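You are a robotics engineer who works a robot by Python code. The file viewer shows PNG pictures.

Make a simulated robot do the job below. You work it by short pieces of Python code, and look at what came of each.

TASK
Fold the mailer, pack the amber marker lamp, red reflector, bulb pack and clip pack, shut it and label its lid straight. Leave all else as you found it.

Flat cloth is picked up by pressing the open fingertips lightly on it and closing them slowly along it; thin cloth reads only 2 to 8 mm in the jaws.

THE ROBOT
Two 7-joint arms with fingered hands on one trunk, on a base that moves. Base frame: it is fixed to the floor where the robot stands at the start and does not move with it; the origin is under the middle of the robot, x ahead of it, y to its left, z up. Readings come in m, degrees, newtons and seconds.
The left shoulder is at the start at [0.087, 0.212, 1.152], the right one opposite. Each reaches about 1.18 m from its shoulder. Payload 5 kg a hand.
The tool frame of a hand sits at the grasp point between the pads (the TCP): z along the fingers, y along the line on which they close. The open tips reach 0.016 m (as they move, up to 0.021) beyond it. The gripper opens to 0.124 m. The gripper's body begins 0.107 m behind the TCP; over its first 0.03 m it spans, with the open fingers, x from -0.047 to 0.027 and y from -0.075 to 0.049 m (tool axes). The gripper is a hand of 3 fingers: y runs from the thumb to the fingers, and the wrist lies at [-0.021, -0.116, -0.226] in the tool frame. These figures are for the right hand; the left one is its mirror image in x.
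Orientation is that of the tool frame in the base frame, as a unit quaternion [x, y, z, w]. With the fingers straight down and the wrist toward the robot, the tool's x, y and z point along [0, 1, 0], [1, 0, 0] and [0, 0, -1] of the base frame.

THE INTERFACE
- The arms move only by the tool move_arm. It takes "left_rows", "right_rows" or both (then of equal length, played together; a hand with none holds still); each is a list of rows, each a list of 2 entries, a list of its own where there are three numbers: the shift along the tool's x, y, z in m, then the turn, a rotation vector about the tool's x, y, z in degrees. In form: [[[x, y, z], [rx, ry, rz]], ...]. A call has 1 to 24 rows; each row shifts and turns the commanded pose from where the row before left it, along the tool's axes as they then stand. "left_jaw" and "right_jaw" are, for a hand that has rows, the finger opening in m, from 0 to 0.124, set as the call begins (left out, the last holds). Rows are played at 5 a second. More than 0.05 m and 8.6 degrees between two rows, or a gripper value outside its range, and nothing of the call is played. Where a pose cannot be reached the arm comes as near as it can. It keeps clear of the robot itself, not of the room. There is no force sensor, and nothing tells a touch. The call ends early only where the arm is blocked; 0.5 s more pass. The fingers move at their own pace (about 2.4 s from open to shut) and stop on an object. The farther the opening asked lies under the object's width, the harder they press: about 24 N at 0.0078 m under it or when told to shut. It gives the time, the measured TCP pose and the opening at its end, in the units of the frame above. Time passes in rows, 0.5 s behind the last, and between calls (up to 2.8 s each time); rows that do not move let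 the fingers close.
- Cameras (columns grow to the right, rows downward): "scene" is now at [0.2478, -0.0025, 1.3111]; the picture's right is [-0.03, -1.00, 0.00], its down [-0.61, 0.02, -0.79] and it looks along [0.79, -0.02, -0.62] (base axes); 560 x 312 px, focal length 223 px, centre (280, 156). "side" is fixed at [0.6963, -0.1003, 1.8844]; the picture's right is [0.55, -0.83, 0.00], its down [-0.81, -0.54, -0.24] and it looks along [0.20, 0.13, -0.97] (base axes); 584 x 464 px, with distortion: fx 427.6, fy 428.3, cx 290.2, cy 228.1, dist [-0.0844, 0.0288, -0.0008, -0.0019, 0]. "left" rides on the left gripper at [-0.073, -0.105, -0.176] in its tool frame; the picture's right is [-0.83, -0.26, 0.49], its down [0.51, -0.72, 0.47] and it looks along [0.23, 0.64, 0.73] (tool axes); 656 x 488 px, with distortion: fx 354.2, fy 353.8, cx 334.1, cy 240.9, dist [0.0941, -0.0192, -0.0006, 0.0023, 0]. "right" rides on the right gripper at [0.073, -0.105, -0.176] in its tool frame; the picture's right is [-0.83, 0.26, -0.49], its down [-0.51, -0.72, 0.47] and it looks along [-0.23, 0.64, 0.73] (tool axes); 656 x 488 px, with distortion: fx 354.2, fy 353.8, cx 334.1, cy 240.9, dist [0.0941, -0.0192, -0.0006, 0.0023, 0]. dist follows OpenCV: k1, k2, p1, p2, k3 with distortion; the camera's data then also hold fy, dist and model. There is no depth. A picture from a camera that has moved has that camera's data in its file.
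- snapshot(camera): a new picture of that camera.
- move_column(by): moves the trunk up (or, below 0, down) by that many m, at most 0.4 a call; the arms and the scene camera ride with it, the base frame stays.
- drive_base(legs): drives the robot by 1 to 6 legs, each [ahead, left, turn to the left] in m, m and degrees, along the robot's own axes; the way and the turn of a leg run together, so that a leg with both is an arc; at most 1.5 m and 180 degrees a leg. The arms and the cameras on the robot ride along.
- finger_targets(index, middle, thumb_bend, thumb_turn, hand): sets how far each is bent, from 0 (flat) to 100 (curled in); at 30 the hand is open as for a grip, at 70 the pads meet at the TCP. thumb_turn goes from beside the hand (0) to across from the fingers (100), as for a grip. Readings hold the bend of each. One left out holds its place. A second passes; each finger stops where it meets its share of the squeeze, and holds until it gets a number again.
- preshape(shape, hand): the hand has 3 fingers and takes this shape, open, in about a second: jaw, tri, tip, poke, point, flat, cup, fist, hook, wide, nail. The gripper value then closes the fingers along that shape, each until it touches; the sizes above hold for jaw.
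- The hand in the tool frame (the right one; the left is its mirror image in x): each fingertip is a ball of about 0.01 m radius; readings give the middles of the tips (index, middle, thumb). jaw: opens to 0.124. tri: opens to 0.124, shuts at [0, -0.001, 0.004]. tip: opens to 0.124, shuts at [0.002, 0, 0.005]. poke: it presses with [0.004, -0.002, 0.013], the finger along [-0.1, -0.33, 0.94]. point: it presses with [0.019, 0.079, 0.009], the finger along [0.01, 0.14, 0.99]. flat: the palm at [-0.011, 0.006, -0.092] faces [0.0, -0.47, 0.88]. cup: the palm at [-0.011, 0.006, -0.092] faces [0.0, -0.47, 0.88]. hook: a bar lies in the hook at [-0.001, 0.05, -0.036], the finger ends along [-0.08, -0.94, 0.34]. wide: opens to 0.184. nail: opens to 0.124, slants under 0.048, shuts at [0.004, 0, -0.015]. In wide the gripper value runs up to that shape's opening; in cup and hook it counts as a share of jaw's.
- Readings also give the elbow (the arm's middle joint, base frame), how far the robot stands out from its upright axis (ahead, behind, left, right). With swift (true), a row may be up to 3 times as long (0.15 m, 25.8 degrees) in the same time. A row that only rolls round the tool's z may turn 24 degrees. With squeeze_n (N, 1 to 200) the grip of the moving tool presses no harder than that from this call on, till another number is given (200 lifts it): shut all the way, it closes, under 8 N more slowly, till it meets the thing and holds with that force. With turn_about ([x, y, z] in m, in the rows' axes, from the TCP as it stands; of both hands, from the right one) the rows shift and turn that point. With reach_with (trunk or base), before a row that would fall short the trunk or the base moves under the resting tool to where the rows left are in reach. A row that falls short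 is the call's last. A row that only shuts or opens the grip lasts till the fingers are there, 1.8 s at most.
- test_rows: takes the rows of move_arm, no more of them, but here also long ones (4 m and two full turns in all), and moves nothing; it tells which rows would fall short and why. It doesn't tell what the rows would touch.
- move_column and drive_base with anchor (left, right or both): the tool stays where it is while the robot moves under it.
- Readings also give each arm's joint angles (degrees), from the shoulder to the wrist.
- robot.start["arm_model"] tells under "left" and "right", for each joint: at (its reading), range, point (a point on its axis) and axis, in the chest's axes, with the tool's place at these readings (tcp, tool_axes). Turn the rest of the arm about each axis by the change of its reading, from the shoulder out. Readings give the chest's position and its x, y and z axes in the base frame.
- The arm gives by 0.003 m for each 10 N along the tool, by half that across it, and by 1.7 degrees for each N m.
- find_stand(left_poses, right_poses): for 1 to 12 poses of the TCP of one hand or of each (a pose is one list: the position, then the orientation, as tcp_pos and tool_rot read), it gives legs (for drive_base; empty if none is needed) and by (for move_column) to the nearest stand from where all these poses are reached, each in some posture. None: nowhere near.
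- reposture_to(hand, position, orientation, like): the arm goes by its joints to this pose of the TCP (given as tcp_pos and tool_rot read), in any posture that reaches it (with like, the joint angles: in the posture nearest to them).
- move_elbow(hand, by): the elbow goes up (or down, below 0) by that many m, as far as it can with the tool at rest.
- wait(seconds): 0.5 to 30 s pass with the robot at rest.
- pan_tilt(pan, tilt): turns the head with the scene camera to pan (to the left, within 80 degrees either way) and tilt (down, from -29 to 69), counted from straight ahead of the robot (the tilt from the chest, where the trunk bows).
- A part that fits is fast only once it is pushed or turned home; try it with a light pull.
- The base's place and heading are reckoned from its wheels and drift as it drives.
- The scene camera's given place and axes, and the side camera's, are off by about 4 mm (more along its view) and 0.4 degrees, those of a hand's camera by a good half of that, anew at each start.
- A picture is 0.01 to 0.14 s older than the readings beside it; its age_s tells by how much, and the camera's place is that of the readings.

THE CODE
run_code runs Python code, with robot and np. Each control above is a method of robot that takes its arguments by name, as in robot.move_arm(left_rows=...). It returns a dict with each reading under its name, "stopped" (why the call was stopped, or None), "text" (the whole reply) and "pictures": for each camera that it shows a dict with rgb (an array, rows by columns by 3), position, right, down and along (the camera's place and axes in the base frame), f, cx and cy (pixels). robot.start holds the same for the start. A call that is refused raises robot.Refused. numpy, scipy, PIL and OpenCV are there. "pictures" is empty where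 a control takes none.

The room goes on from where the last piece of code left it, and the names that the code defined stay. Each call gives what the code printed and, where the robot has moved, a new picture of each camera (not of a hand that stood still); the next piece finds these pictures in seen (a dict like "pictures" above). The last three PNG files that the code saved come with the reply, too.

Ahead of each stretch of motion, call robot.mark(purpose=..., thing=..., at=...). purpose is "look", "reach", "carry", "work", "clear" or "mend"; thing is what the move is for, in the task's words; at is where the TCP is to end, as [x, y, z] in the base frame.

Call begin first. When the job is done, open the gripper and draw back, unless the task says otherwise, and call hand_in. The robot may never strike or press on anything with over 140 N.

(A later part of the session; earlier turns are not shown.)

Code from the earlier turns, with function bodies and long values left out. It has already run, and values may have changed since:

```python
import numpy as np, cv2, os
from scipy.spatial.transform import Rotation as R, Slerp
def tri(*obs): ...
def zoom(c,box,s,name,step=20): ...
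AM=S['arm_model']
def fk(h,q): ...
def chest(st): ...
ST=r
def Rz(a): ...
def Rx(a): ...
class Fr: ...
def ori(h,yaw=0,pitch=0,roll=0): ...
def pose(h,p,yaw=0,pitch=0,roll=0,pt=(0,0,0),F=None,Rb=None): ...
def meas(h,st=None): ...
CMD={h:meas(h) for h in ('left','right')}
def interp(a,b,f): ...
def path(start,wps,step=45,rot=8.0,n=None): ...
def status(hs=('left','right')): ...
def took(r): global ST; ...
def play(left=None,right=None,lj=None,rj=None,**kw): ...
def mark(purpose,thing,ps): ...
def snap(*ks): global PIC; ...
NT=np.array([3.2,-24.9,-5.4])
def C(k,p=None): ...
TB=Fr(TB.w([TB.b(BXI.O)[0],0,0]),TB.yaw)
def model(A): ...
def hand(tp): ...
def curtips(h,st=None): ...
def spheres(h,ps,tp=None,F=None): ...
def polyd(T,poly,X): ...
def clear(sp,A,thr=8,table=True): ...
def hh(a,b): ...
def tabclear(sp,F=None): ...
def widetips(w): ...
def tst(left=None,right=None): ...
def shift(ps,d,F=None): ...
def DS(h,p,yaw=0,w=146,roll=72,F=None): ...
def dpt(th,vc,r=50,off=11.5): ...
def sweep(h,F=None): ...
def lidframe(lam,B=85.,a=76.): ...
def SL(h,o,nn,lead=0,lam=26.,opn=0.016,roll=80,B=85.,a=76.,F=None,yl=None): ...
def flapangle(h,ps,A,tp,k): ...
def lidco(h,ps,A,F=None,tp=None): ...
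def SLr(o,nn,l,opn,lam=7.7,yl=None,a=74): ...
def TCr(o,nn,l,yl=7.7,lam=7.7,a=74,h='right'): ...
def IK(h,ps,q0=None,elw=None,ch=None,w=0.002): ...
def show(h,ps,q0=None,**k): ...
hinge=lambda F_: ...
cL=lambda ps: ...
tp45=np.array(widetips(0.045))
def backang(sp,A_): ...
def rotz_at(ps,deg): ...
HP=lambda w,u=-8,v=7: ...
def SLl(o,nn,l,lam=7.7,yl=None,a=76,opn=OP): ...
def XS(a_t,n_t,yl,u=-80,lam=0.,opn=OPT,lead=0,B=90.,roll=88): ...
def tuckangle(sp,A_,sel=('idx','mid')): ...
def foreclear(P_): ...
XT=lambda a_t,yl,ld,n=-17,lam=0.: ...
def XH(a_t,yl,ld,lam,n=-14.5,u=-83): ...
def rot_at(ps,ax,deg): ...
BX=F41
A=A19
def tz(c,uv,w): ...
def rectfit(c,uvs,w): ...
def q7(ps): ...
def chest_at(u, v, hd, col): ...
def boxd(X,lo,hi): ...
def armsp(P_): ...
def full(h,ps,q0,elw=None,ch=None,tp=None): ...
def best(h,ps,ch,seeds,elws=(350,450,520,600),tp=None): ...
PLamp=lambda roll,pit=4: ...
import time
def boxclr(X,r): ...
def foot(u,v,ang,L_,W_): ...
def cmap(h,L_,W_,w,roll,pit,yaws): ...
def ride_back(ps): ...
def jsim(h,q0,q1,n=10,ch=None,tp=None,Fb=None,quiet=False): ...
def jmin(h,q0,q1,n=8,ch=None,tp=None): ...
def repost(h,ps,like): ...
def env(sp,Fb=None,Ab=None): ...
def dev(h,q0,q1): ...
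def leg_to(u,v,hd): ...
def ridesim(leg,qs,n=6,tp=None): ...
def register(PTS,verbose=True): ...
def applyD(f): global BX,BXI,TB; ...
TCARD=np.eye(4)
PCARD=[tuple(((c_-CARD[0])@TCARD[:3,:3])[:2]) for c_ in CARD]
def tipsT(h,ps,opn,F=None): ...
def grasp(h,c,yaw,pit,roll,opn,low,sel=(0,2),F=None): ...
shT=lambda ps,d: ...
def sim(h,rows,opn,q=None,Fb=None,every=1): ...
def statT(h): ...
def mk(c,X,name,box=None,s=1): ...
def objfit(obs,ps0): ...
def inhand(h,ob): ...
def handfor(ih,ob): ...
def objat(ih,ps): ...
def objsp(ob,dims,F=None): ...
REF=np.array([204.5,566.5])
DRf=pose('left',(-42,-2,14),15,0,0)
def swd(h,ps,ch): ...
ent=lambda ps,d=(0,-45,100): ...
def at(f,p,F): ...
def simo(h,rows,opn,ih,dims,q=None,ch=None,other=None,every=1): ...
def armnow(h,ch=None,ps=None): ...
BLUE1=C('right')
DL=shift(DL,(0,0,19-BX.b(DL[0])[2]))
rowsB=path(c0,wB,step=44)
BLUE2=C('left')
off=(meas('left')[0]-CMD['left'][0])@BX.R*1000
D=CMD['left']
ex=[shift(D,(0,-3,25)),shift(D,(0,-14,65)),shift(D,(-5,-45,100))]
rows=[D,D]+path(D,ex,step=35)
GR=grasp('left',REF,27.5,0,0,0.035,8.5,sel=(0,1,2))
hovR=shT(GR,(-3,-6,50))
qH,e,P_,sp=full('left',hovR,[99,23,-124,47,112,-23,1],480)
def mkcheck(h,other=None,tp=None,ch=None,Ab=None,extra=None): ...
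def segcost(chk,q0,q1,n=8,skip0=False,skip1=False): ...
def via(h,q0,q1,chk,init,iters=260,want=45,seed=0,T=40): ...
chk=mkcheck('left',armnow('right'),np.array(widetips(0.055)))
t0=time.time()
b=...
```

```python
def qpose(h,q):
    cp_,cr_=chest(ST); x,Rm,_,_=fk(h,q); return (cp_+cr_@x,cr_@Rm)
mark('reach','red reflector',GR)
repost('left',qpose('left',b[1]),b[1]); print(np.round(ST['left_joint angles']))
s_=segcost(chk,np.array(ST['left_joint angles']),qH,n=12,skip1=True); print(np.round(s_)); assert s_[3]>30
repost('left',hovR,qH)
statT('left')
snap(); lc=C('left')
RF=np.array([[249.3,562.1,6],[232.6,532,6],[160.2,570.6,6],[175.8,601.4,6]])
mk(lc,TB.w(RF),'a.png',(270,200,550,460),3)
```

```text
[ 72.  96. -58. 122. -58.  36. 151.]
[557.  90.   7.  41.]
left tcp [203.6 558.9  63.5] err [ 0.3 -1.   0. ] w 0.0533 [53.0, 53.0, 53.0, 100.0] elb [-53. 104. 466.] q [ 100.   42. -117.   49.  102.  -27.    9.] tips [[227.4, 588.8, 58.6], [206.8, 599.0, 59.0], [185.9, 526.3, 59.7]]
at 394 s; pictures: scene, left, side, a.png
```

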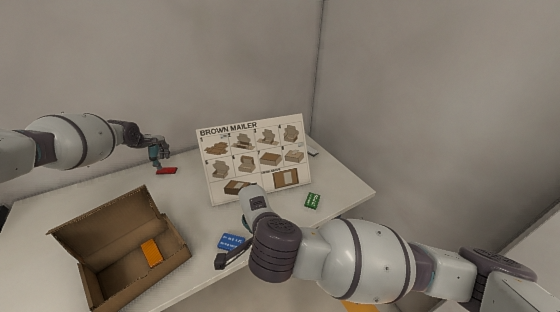

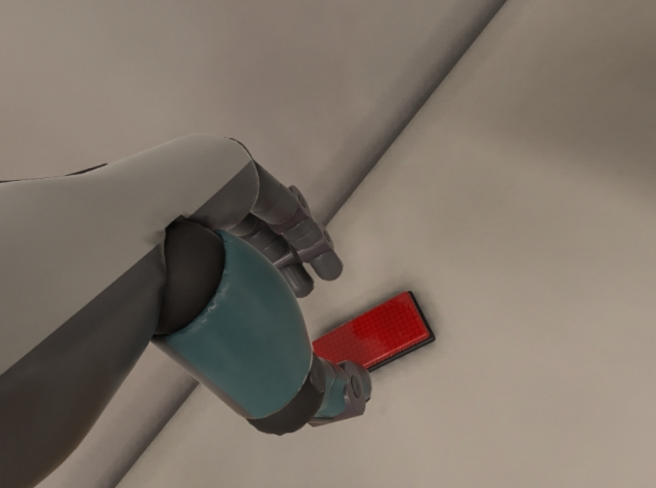

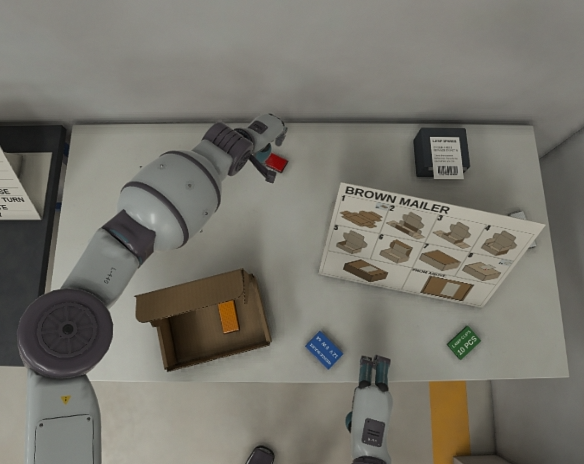

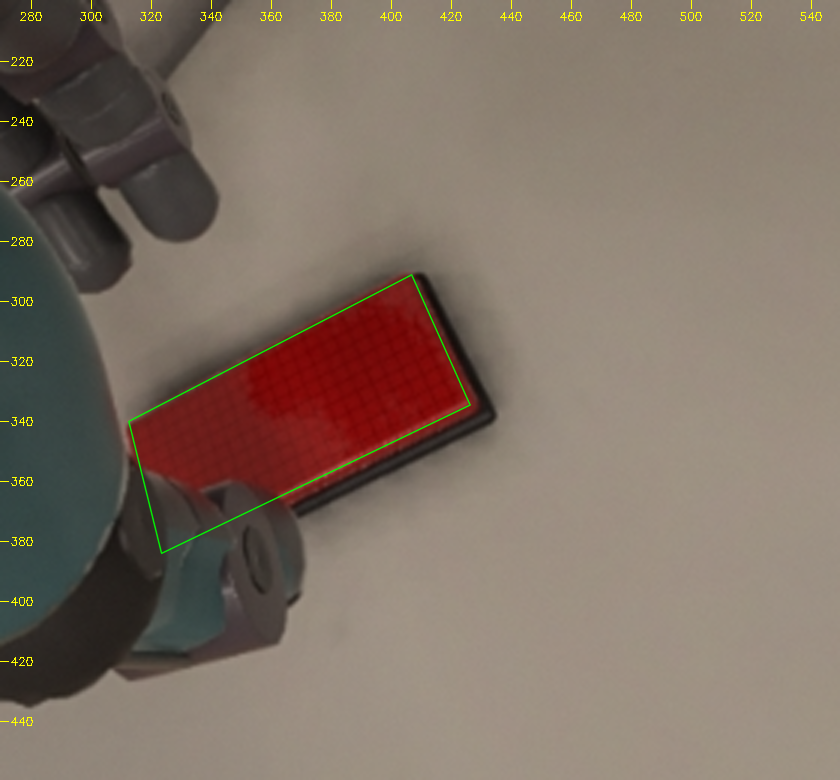

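```python
GR=grasp('left',REF+[0.5,-0.5],27.5,0.5,0,0.035,8.3,sel=(0,1,2))
off=(meas('left')[0]-CMD['left'][0])@TB.R*1000
G=shT(GR,-off)
simo('left',[shT(G,(0,0,25)),G],0.054,None,None)
play(left=[shT(G,(-1,-2,24)),shT(G,(0,0,6)),G])
statT('left')
play(left=[G],lj=0.024)
statT('left'); mG=meas('left')
mark('carry','red reflector',DRf)
play(left=[shT(G,(0,0,6)),shT(G,(0,-2,20)),shT(G,(3,-8,45))])
statT('left')
snap(); zoom(C('left'),(250,180,530,440),3,'a.png')
```

```text
[206. 566.  38.] [96, 40, -115, 44, 105, -27, 4] 0 el [-36. 104. 444.] box (69, 'fore') card 120 pil 830 
[206. 566.  13.] [93, 38, -113, 40, 107, -26, 1] 0 el [-25. 102. 424.] box (49, 'fore') card 121 pil 830 
left tcp [206.7 566.6  13.8] err [0.3 0.3 0.7] w 0.0533 [53.0, 53.0, 53.0, 100.0] elb [-25. 104. 421.] q [  93.   38. -112.   40.  106.  -27.    2.] tips [[230.5, 596.5, 8.9], [209.9, 606.7, 9.3], [188.9, 534.0, 10.0]]
left tcp [206.4 565.2  14. ] err [-0.  -1.1  0.9] w 0.0327 [60.0, 60.0, 59.0, 100.0] elb [-25. 104. 421.] q [  93.   38. -112.   40.  106.  -27.    2.] tips [[225.5, 584.2, 9.1], [203.6, 595.0, 9.3], [193.2, 540.3, 9.9]]
left tcp [209.  558.3  57.9] err [-0.4  0.1 -0.2] w 0.0233 [63.0, 62.0, 63.0, 100.0] elb [-51. 105. 464.] q [ 100.   41. -118.   49.  102.  -26.   10.] tips [[225.9, 574.8, 52.6], [205.4, 585.0, 52.9], [198.0, 538.1, 53.0]]
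at 397 s; pictures: scene, left, side, a.png
```

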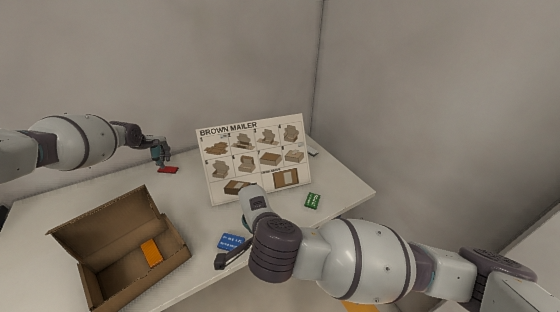

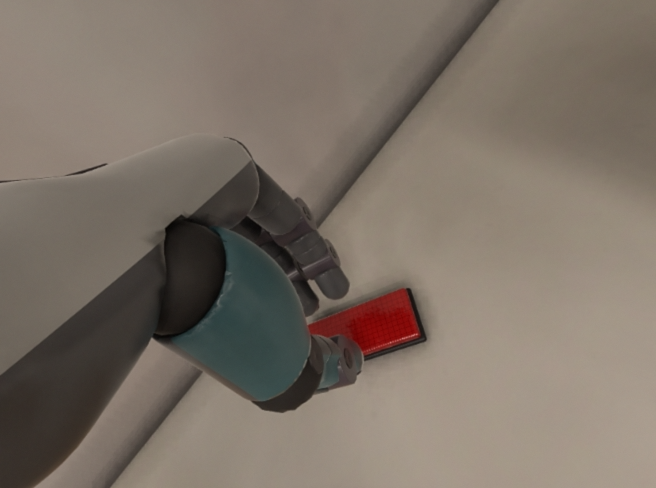

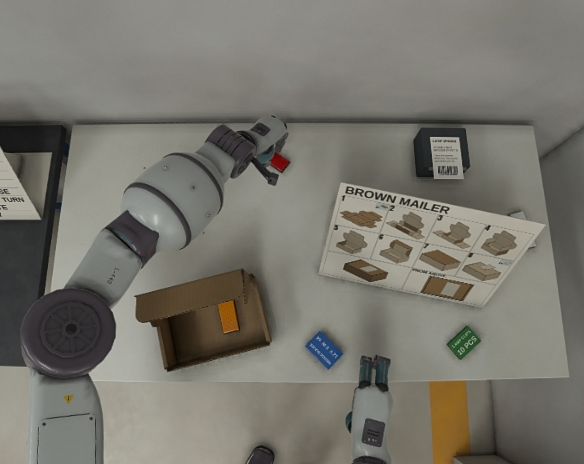

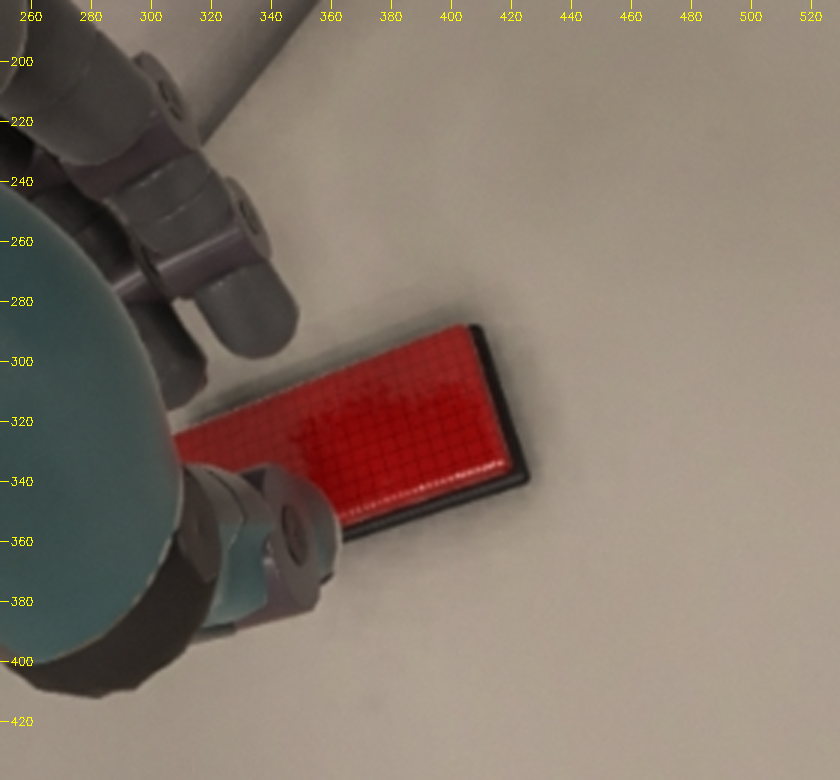

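```python
print(NT)
lc=C('left'); zoom(lc,(295,275,440,375),7,'a.png',step=10)
for uv in ((404.5,287.5),(420,336.5),(308,325),(363,355)): print(tz(lc,uv,6).round(1))
for uv in ((426.5,339.5),(410.5,288)): print(tz(lc,uv,-1).round(1))
```

```text
[  3.2 -24.9  -5.4]
[255.5 560.6   6. ]
[234.3 530.6   6. ]
[188.  608.5   6. ]
[200.4 555.    6. ]
[235.5 528.9  -1. ]
[258.5 560.5  -1. ]
at 397 s; pictures: a.png
```

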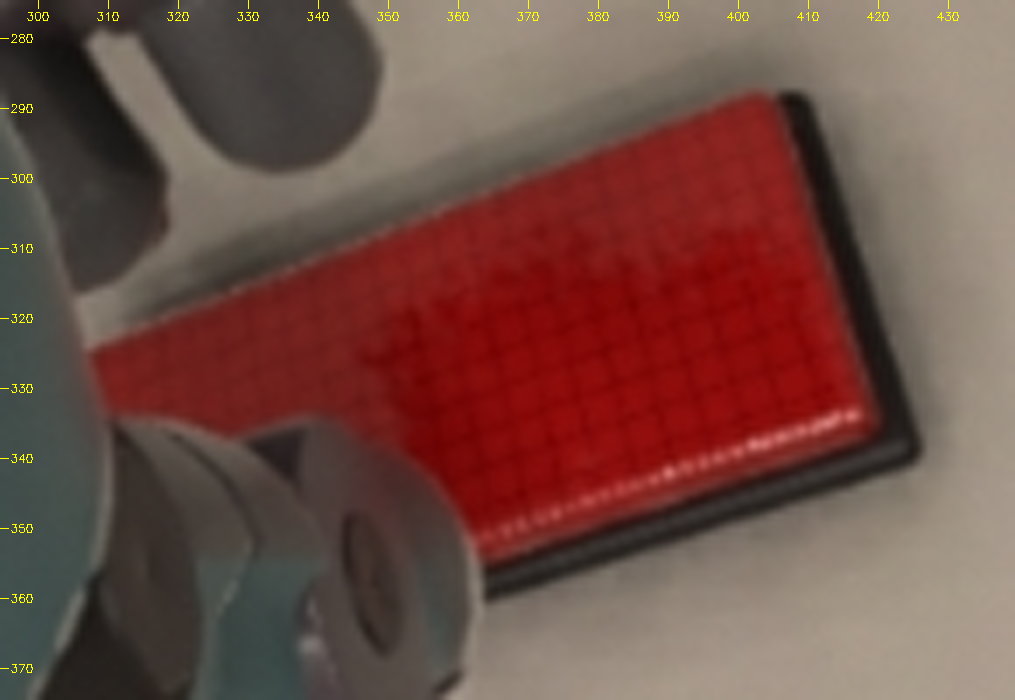

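```python
REF=np.array([210.8,569.9])
GN=pose('left',(REF[0],REF[1],0),35.4,0,0,pt=(3.5,0,0),F=TB)
mark('mend','red reflector',shT(GN,(0,0,2)))
took(robot.preshape(shape='nail',hand='left'))
print(np.array(ST['left_fingertips'])*1000,ST['left_width'])
off=(meas('left')[0]-CMD['left'][0])@TB.R*1000
H1=shT(GN,-off+[0,0,30])
play(left=path(CMD['left'],[H1],n=7),lj=0.048)
statT('left'); print(np.array(ST['left_fingertips'])*1000)
snap('left'); lc=C('left')
c_,s_=np.cos(np.radians(-35.4)),np.sin(np.radians(-35.4)); RF=np.array([[REF[0]+a*42*c_-b*18.3*s_,REF[1]+a*42*s_+b*18.3*c_,6] for a,b in ((1,1),(1,-1),(-1,-1),(-1,1))])
mk(lc,TB.w(RF),'a.png',(250,180,500,420),3)
```

```text
[[ -0.5  68.7   2.9]
 [ 12.9  -4.  -54. ]
 [  0.3 -69.5   2.7]] 0.1178
left tcp [207.2 571.8  30.7] err [-1.2 -0.3  0.7] w 0.0485 [64.0, 93.0, 44.0, 100.0] elb [-23.  99. 417.] q [  91.   38. -104.   36.  114.  -32.  -18.] tips [[229.4, 597.8, 45.2], [193.3, 574.7, 86.3], [189.6, 541.2, 46.4]]
[[ -3.   34.2 -14.4]
 [ 13.   -5.4 -55.6]
 [ -3.4 -35.  -15.8]]
at 400 s; pictures: scene, left, side, a.png
```

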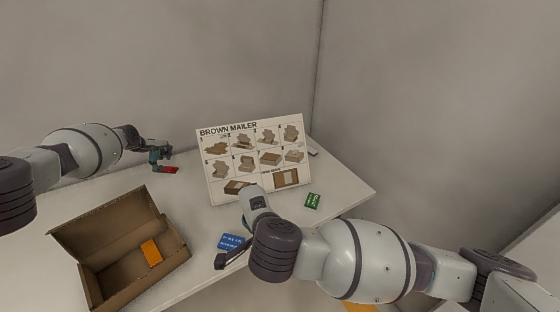

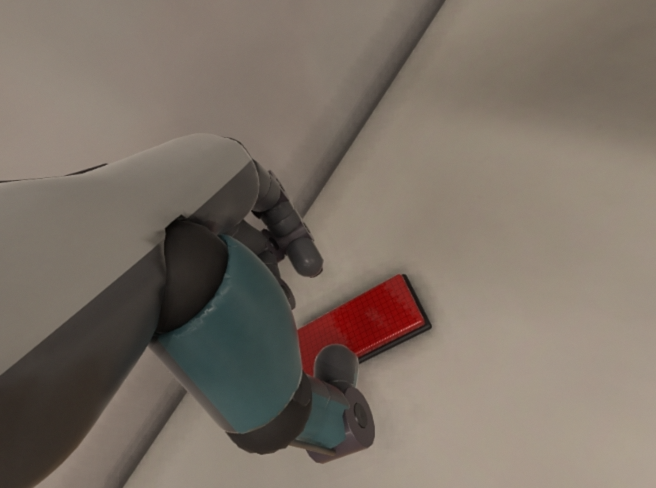

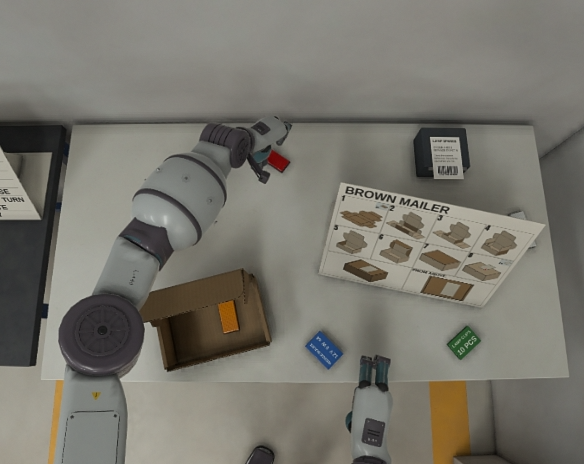

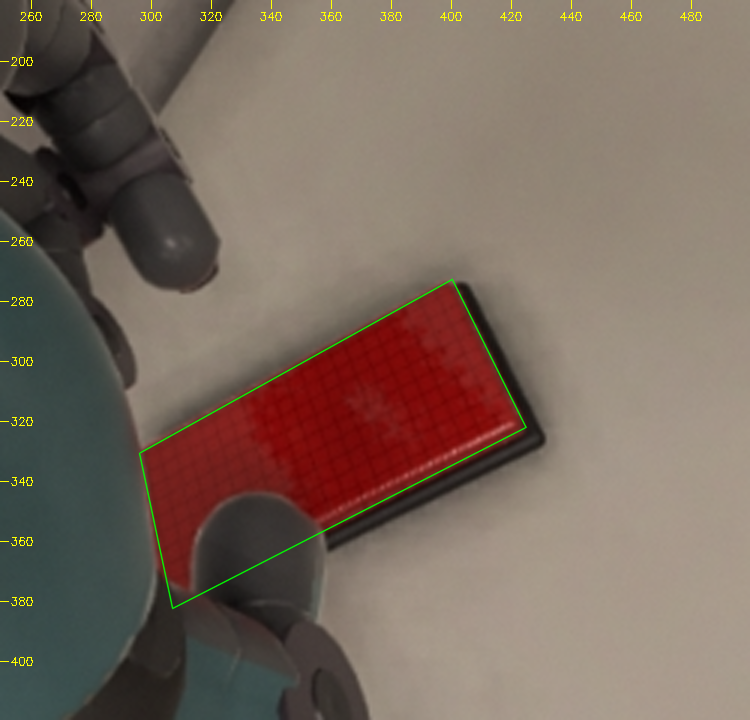

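```python
off=(meas('left')[0]-CMD['left'][0])@TB.R*1000
G=shT(GN,-off+[0,0,-7.5])
q=simo('left',[CMD['left'],shT(G,(0,0,15)),G],0.048,None,None); print(tst(left=[shT(G,(0,0,15)),G]))
for ew in (390,410,420):
    q,e,P_,sp=full('left',G,q,ew); print(ew,q.round(0),round(e),P_[3].round(0),env(sp)['box'])
for ew in (440,460):
    q,e,P_,sp=full('left',CMD['left'],None,ew); print(ew,q.round(0),round(e),P_[3].round(0)); simo('left',[G],0.048,None,None,q)
```

```text
[208. 572.  30.] [91, 38, -104, 36, 114, -32, -18] 0 el [-22. 103. 415.] box (53, 'fore') card 137 pil 833 
[209. 572.   7.] [89, 35, -102, 32, 116, -32, -21] 0 el [ -7. 100. 397.] box (34, 'fore') card 138 pil 833 
[209. 572.  -8.] [87, 34, -101, 28, 117, -32, -24] 0 el [  5.  97. 384.] box (20, 'fore') card 139 pil 833 
every row is in reach
390 [  88.   34. -107.   28.  123.  -31.  -26.] 0 [  8.  99. 390.] (24, 'fore')
410 [  93.   32. -127.   28.  147.  -27.  -33.] 0 [ 22. 105. 410.] (38, 'fore')
420 [  95.   30. -138.   28.  162.  -26.  -38.] 0 [ 32. 107. 419.] (42, 'fore')
440 [  97.   36. -122.   36.  133.  -28.  -23.] 0 [ -8. 110. 440.]
[209. 572.  -8.] [91, 33, -118, 28, 136, -28, -29] 0 el [ 14. 103. 402.] box (32, 'fore') card 139 pil 833 
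460 [ 101.   33. -139.   36.  155.  -25.  -32.] 0 [ 11. 114. 460.]
[209. 572.  -8.] [95, 30, -135, 28, 158, -26, -36] 0 el [ 29. 106. 417.] box (41, 'fore') card 139 pil 833
at 400 s; pictures: scene, side
```

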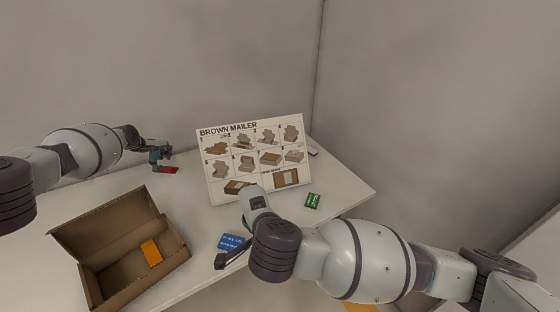

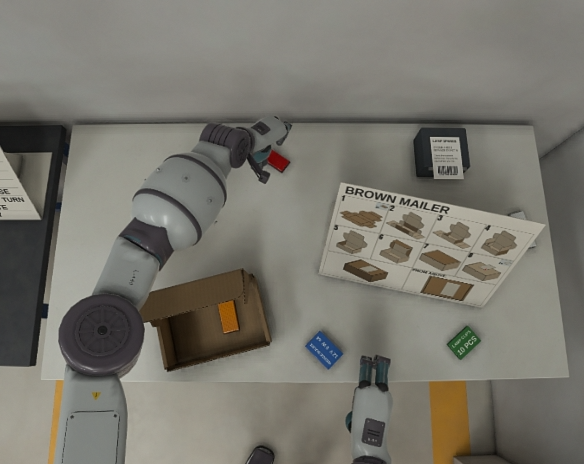

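```python
play(left=[shT(G,(0,0,18)),shT(G,(0,0,6)),G])
statT('left')
play(left=[G],lj=0.0,squeeze_n=8)
statT('left'); mG=meas('left')
mark('carry','red reflector',DRf)
play(left=[shT(G,(0,0,6)),shT(G,(0,0,14)),shT(G,(0,-1,22)),shT(G,(1,-4,36))])
statT('left')
snap(); zoom(C('left'),(250,180,530,440),3,'a.png')
```

```text
left tcp [210.6 571.3  -8.2] err [ 1.5 -1.   0. ] w 0.048 [64.0, 93.0, 44.0, 100.0] elb [  4.  95. 381.] q [  87.   34. -100.   28.  116.  -32.  -24.] tips [[232.4, 597.3, 6.9], [196.7, 574.3, 47.4], [192.8, 540.6, 9.1]]
left tcp [210.3 571.3  -7.7] err [ 1.2 -1.   0.5] w 0.0336 [71.0, 96.0, 50.0, 100.0] elb [  6.  96. 381.] q [ 87.  34. -99.  28. 116. -32. -24.] tips [[229.4, 590.0, 7.7], [196.4, 574.5, 54.7], [196.4, 546.6, 8.9]]
left tcp [210.4 567.   27.3] err [ 0.3 -1.3 -0.5] w 0.0326 [71.0, 100.0, 50.0, 100.0] elb [-24. 102. 417.] q [  92.   38. -106.   37.  114.  -31.  -16.] tips [[229.0, 586.3, 41.8], [197.7, 571.1, 98.4], [196.6, 542.3, 43.9]]
at 405 s; pictures: scene, left, side, a.png
```

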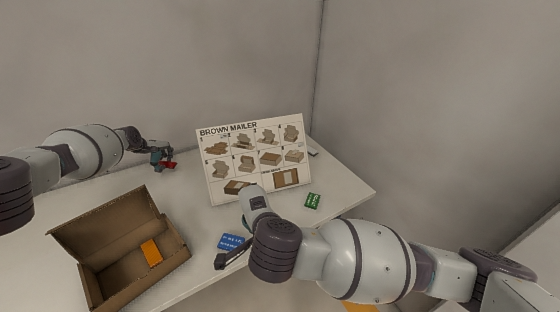

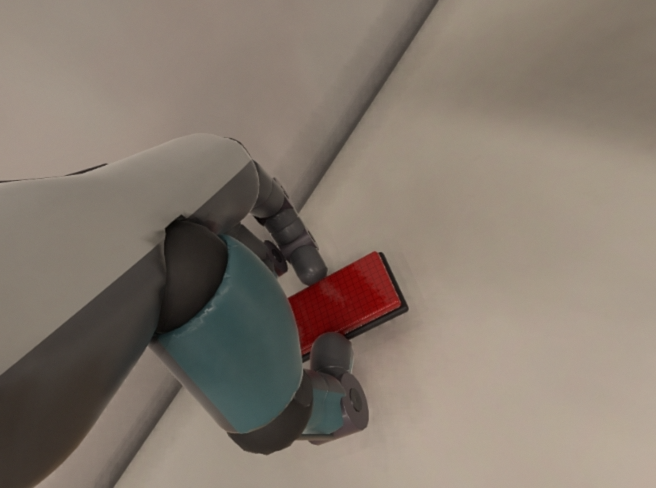

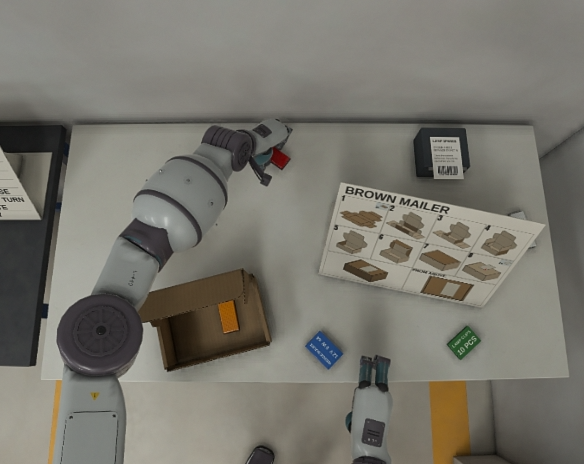

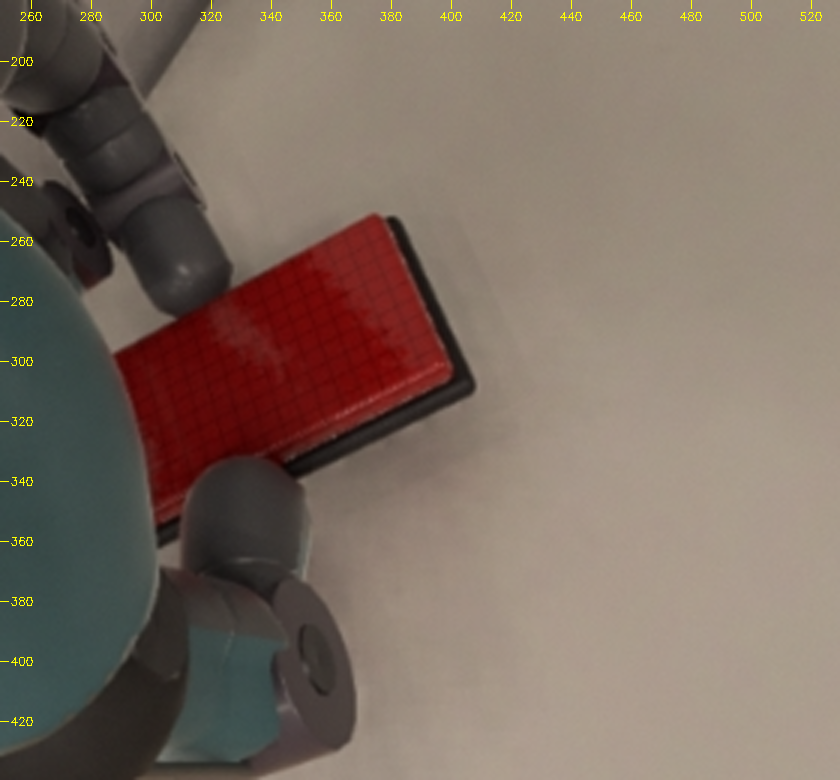

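```python
sd=C('side'); lampc=np.array([tz(sd,uv,14)[:2] for uv in ((219.5,303.5),(233.5,300),(238,329.5),(224,332.5))]); lampb=BX.b(TB.w(np.c_[lampc,np.zeros(4)]))[:,:2]; print(lampb.round(1),lampb.mean(0))
ORf=(TB.w(np.array([212.3,568.8,-2.]))+(meas('left')[0]-mG[0]),TB.R@Rz(-35.4)); ihR=inhand('left',ORf)
DRf=handfor(ihR,(BX.w(np.array([-42,-1,0.])),BX.R@Rz(-18))); print(BX.b(DRf[0]).round(1))
tpn=np.array(curtips('left')); tpo=np.array([[3,34.2,-14.4],[-13,-5,-55],[3.4,-35,-15.8]])
print(clear(spheres('left',DRf,tpo),A,25,table=False))
def simo(h,rows,opn,ih,dims,q=None,ch=None,other=None,every=1):
    tp=np.array(widetips(opn)) if np.isscalar(opn) else opn
    for i,p in enumerate(rows):
        q,e,P_,sp=full(h,p,ST[h+'_joint angles'] if q is None else q,None,ch,tp)
        if i%every and i!=len(rows)-1: continue
        ev=env(sp); s=''
        if ih is not None:
            X=objsp(objat(ih,p),dims); s='obj %d %d'%(boxclr(X,0),polyd(TCARD,PCARD,TB.b(BX.w(X))).min())
        if other is not None: s+=' other %d'%hh(sp,other)[0]
        print(TB.b(p[0]).round(0),q.round(0).astype(int).tolist(),round(e),'el',P_[3].round(0),'box',ev['box'],'card',ev['card'][0],'pil',ev['pillar'][0],s)
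    return q
c0=CMD['left']
def at(f,p,F): return (F.w(np.array(p,float)),interp(c0,DRf,f)[1])
wB=[at(0,(232,500,110),TB),at(0,(258,370,135),TB),at(.0,(268,190,130),TB),at(.2,(235,95,105),TB),at(.5,(85,-78,90),BX),at(.9,(-20,-50,88),BX),at(1,(-42,-18,60),BX),at(1,(-42,-4,25),BX)]
rowsB=path(c0,wB,step=44)
simo('left',rowsB,tpn,ihR,(88,40,8),None,None,armnow('right')); print(len(rowsB),tst(left=rowsB+[DRf]))
```

```text
[[ 21.9  36.8]
 [ 56.9  36.6]
 [ 51.7 -34.7]
 [ 17.4 -33.3]] [36.9673  1.3627]
[-44.7   0.8  -5.7]
[(-1, 'base', 'idx3'), (0, 'base', 'th3'), (3, 'F', 'th1'), (6, 'B', 'idx1'), (6, 'F', 'th2'), (6, 'base', 'idx2'), (7, 'B', 'idx2'), (7, 'base', 'th2'), (10, 'F', 'th3'), (16, 'dL', 'palm'), (19, 'B', 'idx3'), (23, 'L', 'idx1'), (23, 'base', 'mid1'), (23, 'base', 'mid2'), (23, 'base', 'mid3')]
[219. 541.  61.] [98, 43, -113, 51, 105, -29, -2] 0 el [-66. 105. 461.] box (85, 'fore') card 121 pil 825 obj 256 194 other 259
[228. 514.  93.] [104, 47, -118, 62, 97, -28, 10] 0 el [-93. 102. 497.] box (106, 'fore') card 115 pil 816 obj 234 157 other 273
[236. 479. 114.] [109, 49, -121, 71, 88, -29, 21] 0 el [-116.   96.  522.] box (114, 'fore') card 119 pil 808 obj 210 121 other 273
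[245. 437. 122.] [111, 52, -122, 80, 78, -30, 33] 0 el [-139.   88.  535.] box (108, 'fore') card 89 pil 799 obj 182 88 other 267
[253. 395. 130.] [113, 55, -122, 89, 69, -33, 43] 0 el [-159.   79.  540.] box (98, 'th1') card 62 pil 791 obj 154 55 other 232
[259. 353. 135.] [113, 57, -121, 96, 62, -37, 50] 0 el [-177.   71.  541.] box (68, 'th1') card 43 pil 785 obj 123 34 other 199
[261. 309. 133.] [113, 59, -120, 103, 55, -40, 57] 0 el [-194.   63.  538.] box (50, 'wrist') card 31 pil 782 obj 89 47 other 169
[264. 266. 132.] [112, 61, -120, 110, 50, -43, 63] 0 el [-207.   56.  534.] box (28, 'wrist') card 46 pil 780 obj 62 77 other 140
[266. 222. 131.] [111, 63, -119, 116, 45, -47, 68] 0 el [-216.   51.  529.] box (20, 'wrist') card 75 pil 778 obj 56 107 other 114
[264. 180. 127.] [110, 64, -119, 122, 40, -51, 73] 0 el [-225.   46.  523.] box (34, 'wrist') card 109 pil 778 obj 54 137 other 97
[251. 140. 117.] [108, 66, -119, 127, 35, -55, 80] 0 el [-237.   38.  513.] box (54, 'th2') card 140 pil 763 obj 46 169 other 88
[237. 100. 106.] [105, 67, -119, 133, 29, -60, 86] 0 el [-247.   31.  503.] box (45, 'th3') card 171 pil 751 obj 35 201 other 53
[198.  92.  96.] [104, 71, -120, 135, 26, -63, 91] 0 el [-273.   11.  497.] box (24, 'idx3') card 188 pil 770 obj 24 215 other 61
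[155.  91.  90.] [103, 76, -121, 136, 24, -65, 94] 0 el [-304.  -16.  495.] box (25, 'th3') card 213 pil 796 obj 19 228 other 84
[112.  91.  89.] [102, 81, -122, 137, 22, -65, 94] 0 el [-336.  -50.  496.] box (21, 'th3') card 246 pil 827 obj 18 251 other 112
[68. 92. 88.] [102, 87, -122, 138, 22, -65, 95] 0 el [-364.  -86.  498.] box (19, 'th3') card 284 pil 833 obj 17 279 other 142
[ 41. 114.  63.] [101, 87, -123, 134, 20, -62, 97] 0 el [-369.  -92.  496.] box (2, 'th2') card 294 pil 833 obj 24 281 other 177
[ 34. 131.  25.] [98, 85, -125, 129, 17, -59, 100] 0 el [-355.  -75.  490.] box (6, 'th1') card 286 pil 833 obj 24 272 other 201
18 every row is in reach
at 405 s; pictures: scene, side
```

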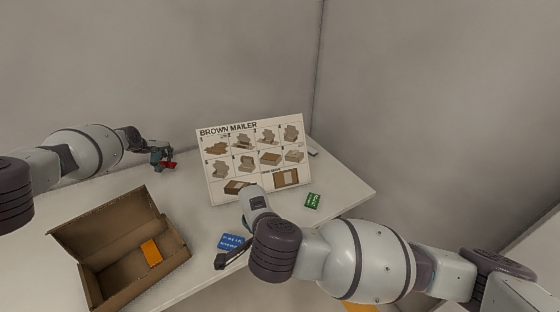

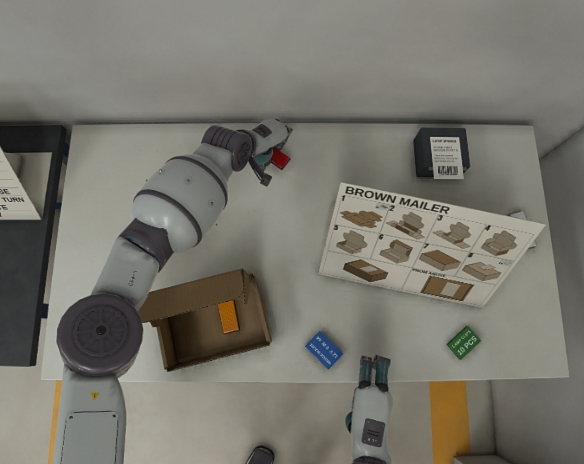

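```python
tpo=np.array([[3,33,-14.4],[-13,-5,-55],[3.4,-33.5,-15.8]])
for ang in (-20,-30,-38,-45):
    for u,v in ((-42,0),(-38,-4),(-32,-4),(-32,-8)):
        p=handfor(ihR,(BX.w(np.array([u,v,0.])),BX.R@Rz(ang))); X,r,n=spheres('left',p,tpo); f=foot(u,v,ang,88,40)
        c=[x for x in clear((X,r,n),A,25,table=False) if x[1]!='base']; print(ang,u,v,c[:3],f[:,0].min().round(),f[:,0].max().round())
```

```text
-20 -42 0 [(5, 'F', 'th1'), (7, 'B', 'idx1'), (7, 'B', 'idx2')] -90.0 6.0
-20 -38 -4 [(1, 'F', 'th1'), (4, 'F', 'th2'), (8, 'F', 'th3')] -86.0 10.0
-20 -32 -4 [(1, 'F', 'th1'), (4, 'F', 'th2'), (8, 'F', 'th3')] -80.0 16.0
-20 -32 -8 [(-3, 'F', 'th1'), (0, 'F', 'th2'), (4, 'F', 'th3')] -80.0 16.0
-30 -42 0 [(9, 'F', 'th1'), (11, 'dL', 'palm'), (13, 'B', 'idx1')] -90.0 6.0
-30 -38 -4 [(5, 'F', 'th1'), (9, 'F', 'th2'), (13, 'F', 'th3')] -86.0 10.0
-30 -32 -4 [(5, 'F', 'th1'), (9, 'F', 'th2'), (13, 'F', 'th3')] -80.0 16.0
-30 -32 -8 [(1, 'F', 'th1'), (5, 'F', 'th2'), (9, 'F', 'th3')] -80.0 16.0
-38 -42 0 [(7, 'dL', 'palm'), (14, 'F', 'th1'), (14, 'dL', 'wrist')] -89.0 5.0
-38 -38 -4 [(10, 'F', 'th1'), (13, 'dL', 'palm'), (14, 'F', 'th2')] -85.0 9.0
-38 -32 -4 [(10, 'F', 'th1'), (14, 'F', 'th2'), (16, 'dL', 'palm')] -79.0 15.0
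-38 -32 -8 [(6, 'F', 'th1'), (10, 'F', 'th2'), (13, 'F', 'th3')] -79.0 15.0
-45 -42 0 [(3, 'dL', 'palm'), (7, 'dL', 'wrist'), (9, 'iL', 'th1')] -87.0 3.0
-45 -38 -4 [(9, 'dL', 'palm'), (10, 'dL', 'wrist'), (13, 'iL', 'th1')] -83.0 7.0
-45 -32 -4 [(10, 'dL', 'wrist'), (12, 'dL', 'palm'), (15, 'F', 'th1')] -77.0 13.0
-45 -32 -8 [(11, 'F', 'th1'), (14, 'dL', 'wrist'), (15, 'F', 'th2')] -77.0 13.0
at 405 s; pictures: none, as the robot has not moved
```

```python
DRf=handfor(ihR,(BX.w(np.array([-37,-1,0.])),BX.R@Rz(-37)))
def atR(f,p,F,dy=0): ps=(F.w(np.array(p,float)),interp(c0,DRf,f)[1]); return (ps[0],Rz(dy)@ps[1])
wB=[atR(0,(230,500,115),TB,4),atR(0,(250,370,150),TB,10),atR(.0,(264,200,150),TB,12),atR(.2,(232,98,112),TB,8),atR(.5,(85,-76,92),BX,3),atR(1,(-10,-52,90),BX),atR(1,(-37,-22,82),BX),atR(1,(-39,-6,52),BX),shift(DRf,(0,-1,28))]
rowsB=path(c0,wB,step=42)
simo('left',rowsB,tpn,ihR,(88,40,8),None,None,armnow('right')); t_=tst(left=rowsB+[DRf]); print(len(rowsB),t_)
```

```text
[218. 543.  60.] [99, 43, -114, 51, 104, -28, 1] 0 el [-65. 105. 463.] box (85, 'fore') card 119 pil 827 obj 258 197 other 259
[225. 517.  93.] [105, 46, -119, 62, 95, -28, 16] 0 el [-90. 103. 501.] box (107, 'fore') card 111 pil 821 obj 239 162 other 273
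[232. 487. 118.] [110, 49, -122, 71, 84, -30, 29] 0 el [-113.   97.  528.] box (118, 'fore') card 113 pil 816 obj 220 127 other 273
[238. 447. 129.] [112, 52, -123, 80, 73, -33, 43] 0 el [-137.   88.  540.] box (113, 'fore') card 100 pil 811 obj 192 95 other 273
[244. 407. 140.] [114, 55, -122, 89, 64, -37, 54] 0 el [-157.   80.  546.] box (104, 'th1') card 78 pil 807 obj 161 68 other 239
[250. 367. 150.] [115, 57, -121, 96, 58, -42, 62] 0 el [-174.   72.  550.] box (76, 'th1') card 64 pil 802 obj 128 46 other 207
[254. 325. 150.] [115, 59, -121, 103, 53, -46, 68] 0 el [-188.   66.  549.] box (56, 'th1') card 50 pil 799 obj 92 45 other 176
[257. 283. 150.] [115, 60, -121, 110, 48, -50, 74] 0 el [-199.   60.  546.] box (44, 'wrist') card 52 pil 796 obj 61 68 other 145
[261. 242. 150.] [115, 61, -120, 116, 45, -54, 79] 0 el [-206.   56.  544.] box (34, 'wrist') card 72 pil 793 obj 50 99 other 114
[264. 200. 150.] [114, 62, -120, 121, 42, -58, 83] 0 el [-210.   54.  541.] box (45, 'wrist') card 101 pil 768 obj 53 131 other 90
[252. 162. 136.] [112, 63, -121, 126, 37, -60, 87] 0 el [-223.   47.  532.] box (48, 'palm') card 129 pil 758 obj 44 159 other 84
[240. 124. 122.] [110, 65, -122, 131, 33, -62, 90] 0 el [-234.   40.  522.] box (56, 'th3') card 157 pil 750 obj 49 187 other 74
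[220.  97. 108.] [109, 68, -124, 134, 28, -63, 91] 0 el [-252.   27.  513.] box (44, 'idx3') card 180 pil 756 obj 36 210 other 54
[181.  93.  94.] [108, 73, -126, 135, 25, -59, 88] 0 el [-290.   -3.  507.] box (22, 'idx3') card 195 pil 791 obj 23 222 other 78
[139.  92.  91.] [108, 80, -127, 136, 24, -57, 85] 0 el [-328.  -41.  504.] box (24, 'th3') card 221 pil 827 obj 21 242 other 110
[97. 92. 90.] [108, 86, -127, 136, 24, -54, 81] 0 el [-363.  -84.  501.] box (22, 'th3') card 251 pil 833 obj 20 266 other 143
[ 59. 104.  86.] [108, 92, -127, 135, 25, -50, 75] 0 el [-386. -120.  499.] box (21, 'th2') card 275 pil 833 obj 15 285 other 181
[ 40. 124.  62.] [107, 91, -128, 130, 24, -46, 75] 0 el [-386. -120.  498.] box (15, 'th2') card 276 pil 833 obj 24 283 other 211
[ 36. 136.  22.] [104, 88, -130, 126, 18, -42, 81] 0 el [-371.  -96.  496.] box (10, 'palm') card 265 pil 833 obj 27 273 other 230
19 every row is in reach
at 405 s; pictures: scene, side
```

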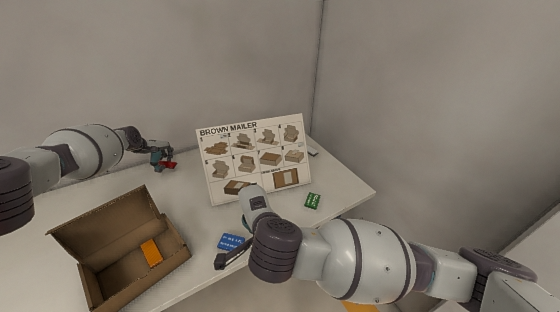

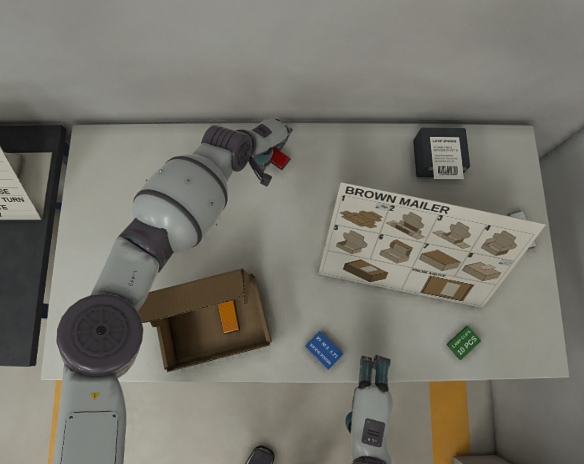

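```python
mark('carry','red reflector',DRf)
play(left=rowsB[:5]); el=TB.b(ST['left_elbow']); print(el.round(0),ST['left_width']); assert el[2]>480 and ST['left_width']>0.028
play(left=rowsB[5:17])
status(('left',))
snap()
```

```text
[-158.   77.  542.] 0.0326
left tcp [-25.  -34.5  85.7] err [-0.7  1.6 -0.1] [-0.1 -0.1 -0.3] w 0.0326 nail [71.0, 100.0, 50.0, 100.0] elb [-512. -144.  502.] q [ 102.   92. -120.  134.   26.  -50.   75.]
   tips [[-5.8, -15.8, 100.2], [-37.7, -29.9, 156.8], [-39.6, -58.7, 102.3]]
at 410 s; pictures: scene, left, side
```

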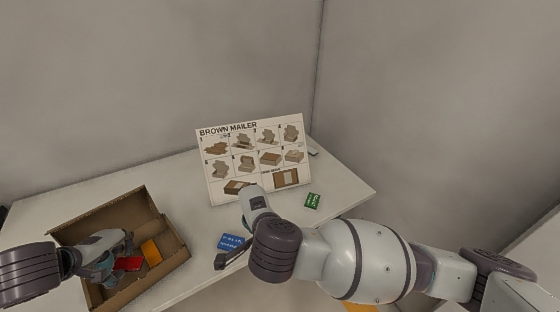

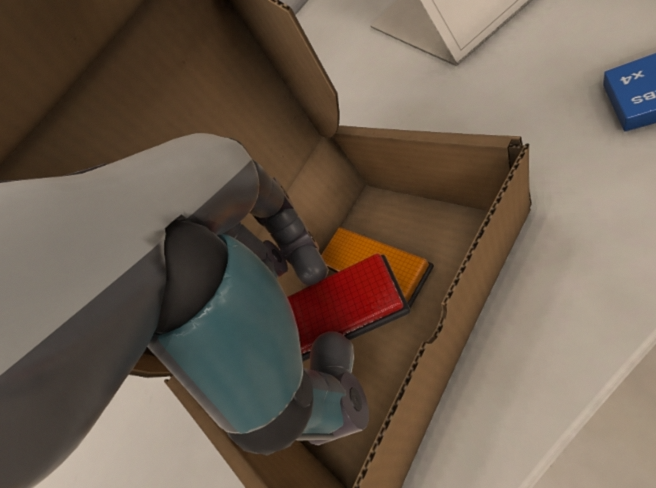

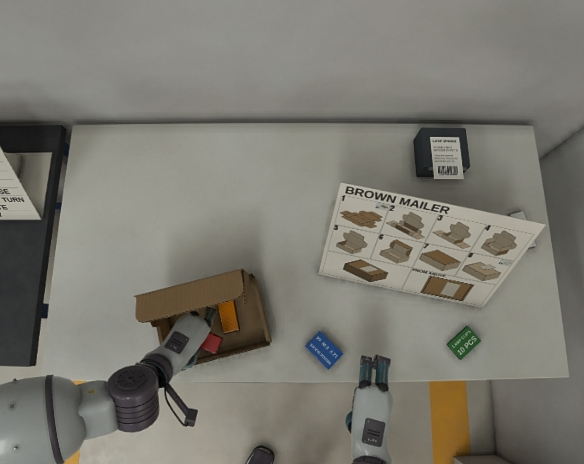

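```python
play(left=rowsB[17:])
off=(meas('left')[0]-CMD['left'][0])@BX.R*1000; print(off.round(1))
D=shift(DRf,-off); play(left=[shift(D,(0,0,10)),shift(D,(0,0,2.5)),shift(D,(0,0,0.5))])
status(('left',))
mark('clear','red reflector',shift(D,(0,-30,100)))
D=CMD['left']; play(left=[D,D,shift(D,(0,0,6)),shift(D,(0,-2,30)),shift(D,(2,-10,62)),shift(D,(4,-28,92))],lj=0.047,squeeze_n=200)
status(('left',))
snap(); sd=C('side')
BLc=[]
for a,b_,c_ in (((319.3,330.3),(143.5,336.7),(414,159)),((342.7,353.2),(197,404.3),(442,71)),((330,367),(139,446.7),(483,62)),((304.8,345.5),(78.7,364.5),(450,164))):
    X,r=tri((sd,a),(BLUE1,b_),(BLUE2,c_)); BLc.append(TB.b(X)); print(TB.b(X).round(1),np.round(np.array(r)*1000,1))
print(tz(BLUE1,(131.3,457),-2).round(1),tz(BLUE1,(73,375),-2).round(1))
```

```text
[-0.2  0.4 -2. ]
left tcp [-40.1   1.5  -2. ] err [-1.4  0.4  1.2] [ 0.  -0.3 -0.2] w 0.0323 nail [71.0, 100.0, 50.0, 100.0] elb [-481. -116.  487.] q [  94.   86. -123.  123.   14.  -40.   85.]
   tips [[-21.0, 20.3, 12.6], [-53.0, 6.0, 69.1], [-54.8, -22.8, 14.5]]
left tcp [-36.2 -27.8  91. ] err [-1.4 -0.9  2.2] [ 0.2 -0.1 -0. ] w 0.0481 nail [64.0, 93.0, 45.0, 100.0] elb [-524. -155.  504.] q [  98.   94. -115.  134.   27.  -48.   73.]
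   tips [[-12.6, -2.5, 105.8], [-50.2, -24.4, 147.8], [-54.9, -58.3, 106.1]]
[329.2 121.8   8.9] [1.3 1.  1.1]
[384.2  67.3   8.8] [1.2 0.9 1.7]
[352.   34.3   5.7] [2.1 2.  2.3]
[293.8  86.    8.2] [1.2 0.6 1.2]
[348.4  30.9  -2. ] [294.   84.7  -2. ]
at 415 s; pictures: scene, left, side
```

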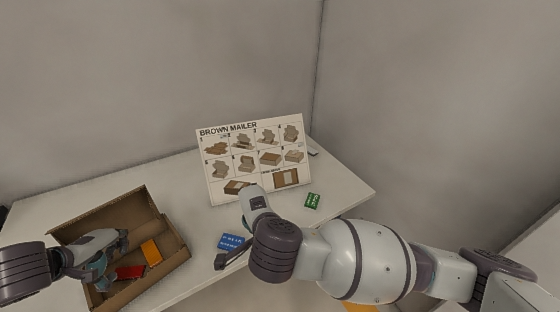

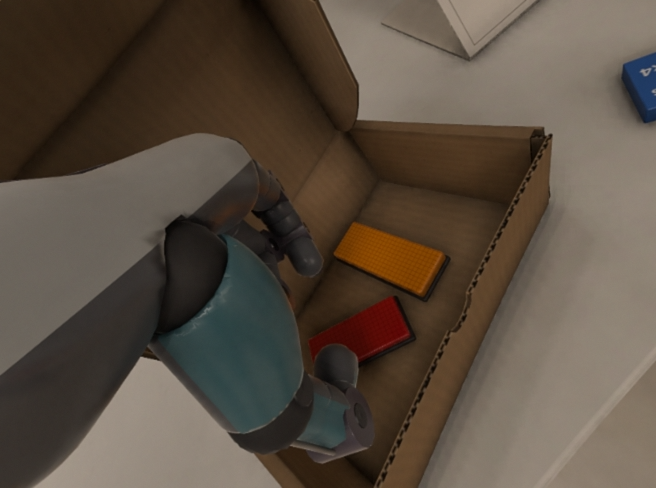

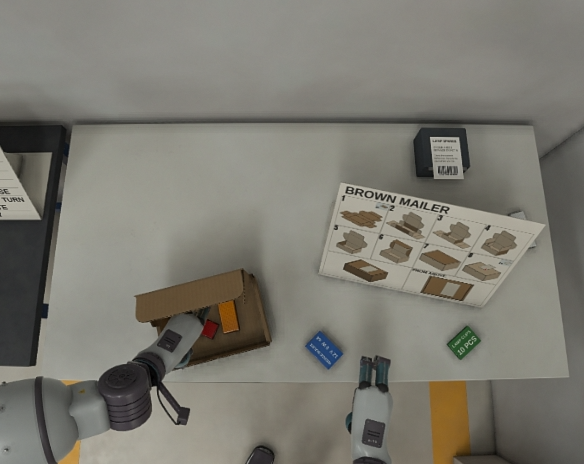

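```python
Ab=dict(A); Ab.update(B=85,L=10)
def BS(u,w,lead,roll,opn,gap=0,yl=0):
    Rb=Rx(yl)@R.from_rotvec(np.radians([0,0,-lead])).as_matrix()@ori('left',0,0,roll); tp=np.array(widetips(opn))
    ps=pose('left',(u,90,w),pt=(tp[0]+tp[1])/2,Rb=Rb); X,r,n=spheres('left',ps,tp); T,poly=model(Ab)['B']; m=np.isin(n,['idx3','mid3'])
    t=tipsT('left',ps,opn,BX)[:2]; d=((t-T[:3,3])@T[:3,2]*-1-11.3).min()
    return shift(ps,(0,gap-d,0)),tp
for opn in (0.06,0.09,0.124):
  for lead in (0,15,30,45):
    for u in (-95,-80):
        ps,tp=BS(u,45,lead,62,opn); sp=spheres('left',ps,tp); c=clear(sp,Ab,8,table=False); c=[x for x in c if not(x[1]=='B' and x[2] in('idx3','mid3') and x[0]>=0)]
        print(opn,lead,u,c[:3],tabclear(sp))
```

```text
0.06 0 -95 [(-14, 'iL', 'th2'), (-13, 'oL', 'th2'), (-12, 'iL', 'th3')] (27, 'mid3')
0.06 0 -80 [(-13, 'iL', 'th2'), (-12, 'oL', 'th2'), (-10, 'sL', 'th2')] (27, 'mid3')
0.06 15 -95 [(-11, 'oL', 'th3'), (-9, 'iL', 'th3'), (-8, 'eBL', 'th3')] (27, 'mid3')
0.06 15 -80 [(-13, 'oL', 'th2'), (-11, 'eBL', 'th3'), (-11, 'oL', 'th3')] (27, 'mid3')
0.06 30 -95 [(2, 'oL', 'th3'), (6, 'eBL', 'th3')] (27, 'mid3')
0.06 30 -80 [(-9, 'eBL', 'th3'), (-9, 'oL', 'th3'), (-5, 'iL', 'th3')] (27, 'mid3')
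0.06 45 -95 [] (27, 'mid3')
0.06 45 -80 [(4, 'oL', 'th3'), (7, 'eBL', 'th3')] (27, 'mid3')
0.09 0 -95 [(-12, 'eFL', 'th2'), (-12, 'oL', 'th2'), (-11, 'iL', 'th2')] (27, 'mid3')
0.09 0 -80 [(-13, 'oL', 'th2'), (-12, 'iL', 'th2'), (-11, 'eFL', 'th2')] (27, 'mid3')
0.09 15 -95 [(-9, 'oL', 'th3'), (-6, 'eFL', 'th3'), (-1, 'iL', 'th3')] (27, 'mid3')
0.09 15 -80 [(-11, 'iL', 'th3'), (-10, 'eFL', 'th3'), (-10, 'oL', 'th3')] (27, 'mid3')
0.09 30 -95 [] (27, 'mid3')
0.09 30 -80 [(3, 'oL', 'th3'), (8, 'eFL', 'th3')] (27, 'mid3')
0.09 45 -95 [] (27, 'mid3')
0.09 45 -80 [] (27, 'mid3')
0.124 0 -95 [(-13, 'eFL', 'th2'), (-12, 'oL', 'th2'), (-11, 'eFL', 'th3')] (27, 'mid3')
0.124 0 -80 [(-13, 'oL', 'th2'), (-12, 'iL', 'th2'), (-11, 'eFL', 'th2')] (27, 'mid3')
0.124 15 -95 [(-1, 'oL', 'th3'), (3, 'eFL', 'th3'), (5, 'B', 'idx2')] (27, 'mid3')
0.124 15 -80 [(-10, 'eFL', 'th3'), (-10, 'oL', 'th3'), (-8, 'iL', 'th3')] (27, 'mid3')
0.124 30 -95 [] (27, 'mid3')
0.124 30 -80 [] (27, 'mid3')
0.124 45 -95 [] (27, 'mid3')
0.124 45 -80 [] (27, 'mid3')
at 415 s; pictures: none, as the robot has not moved
```

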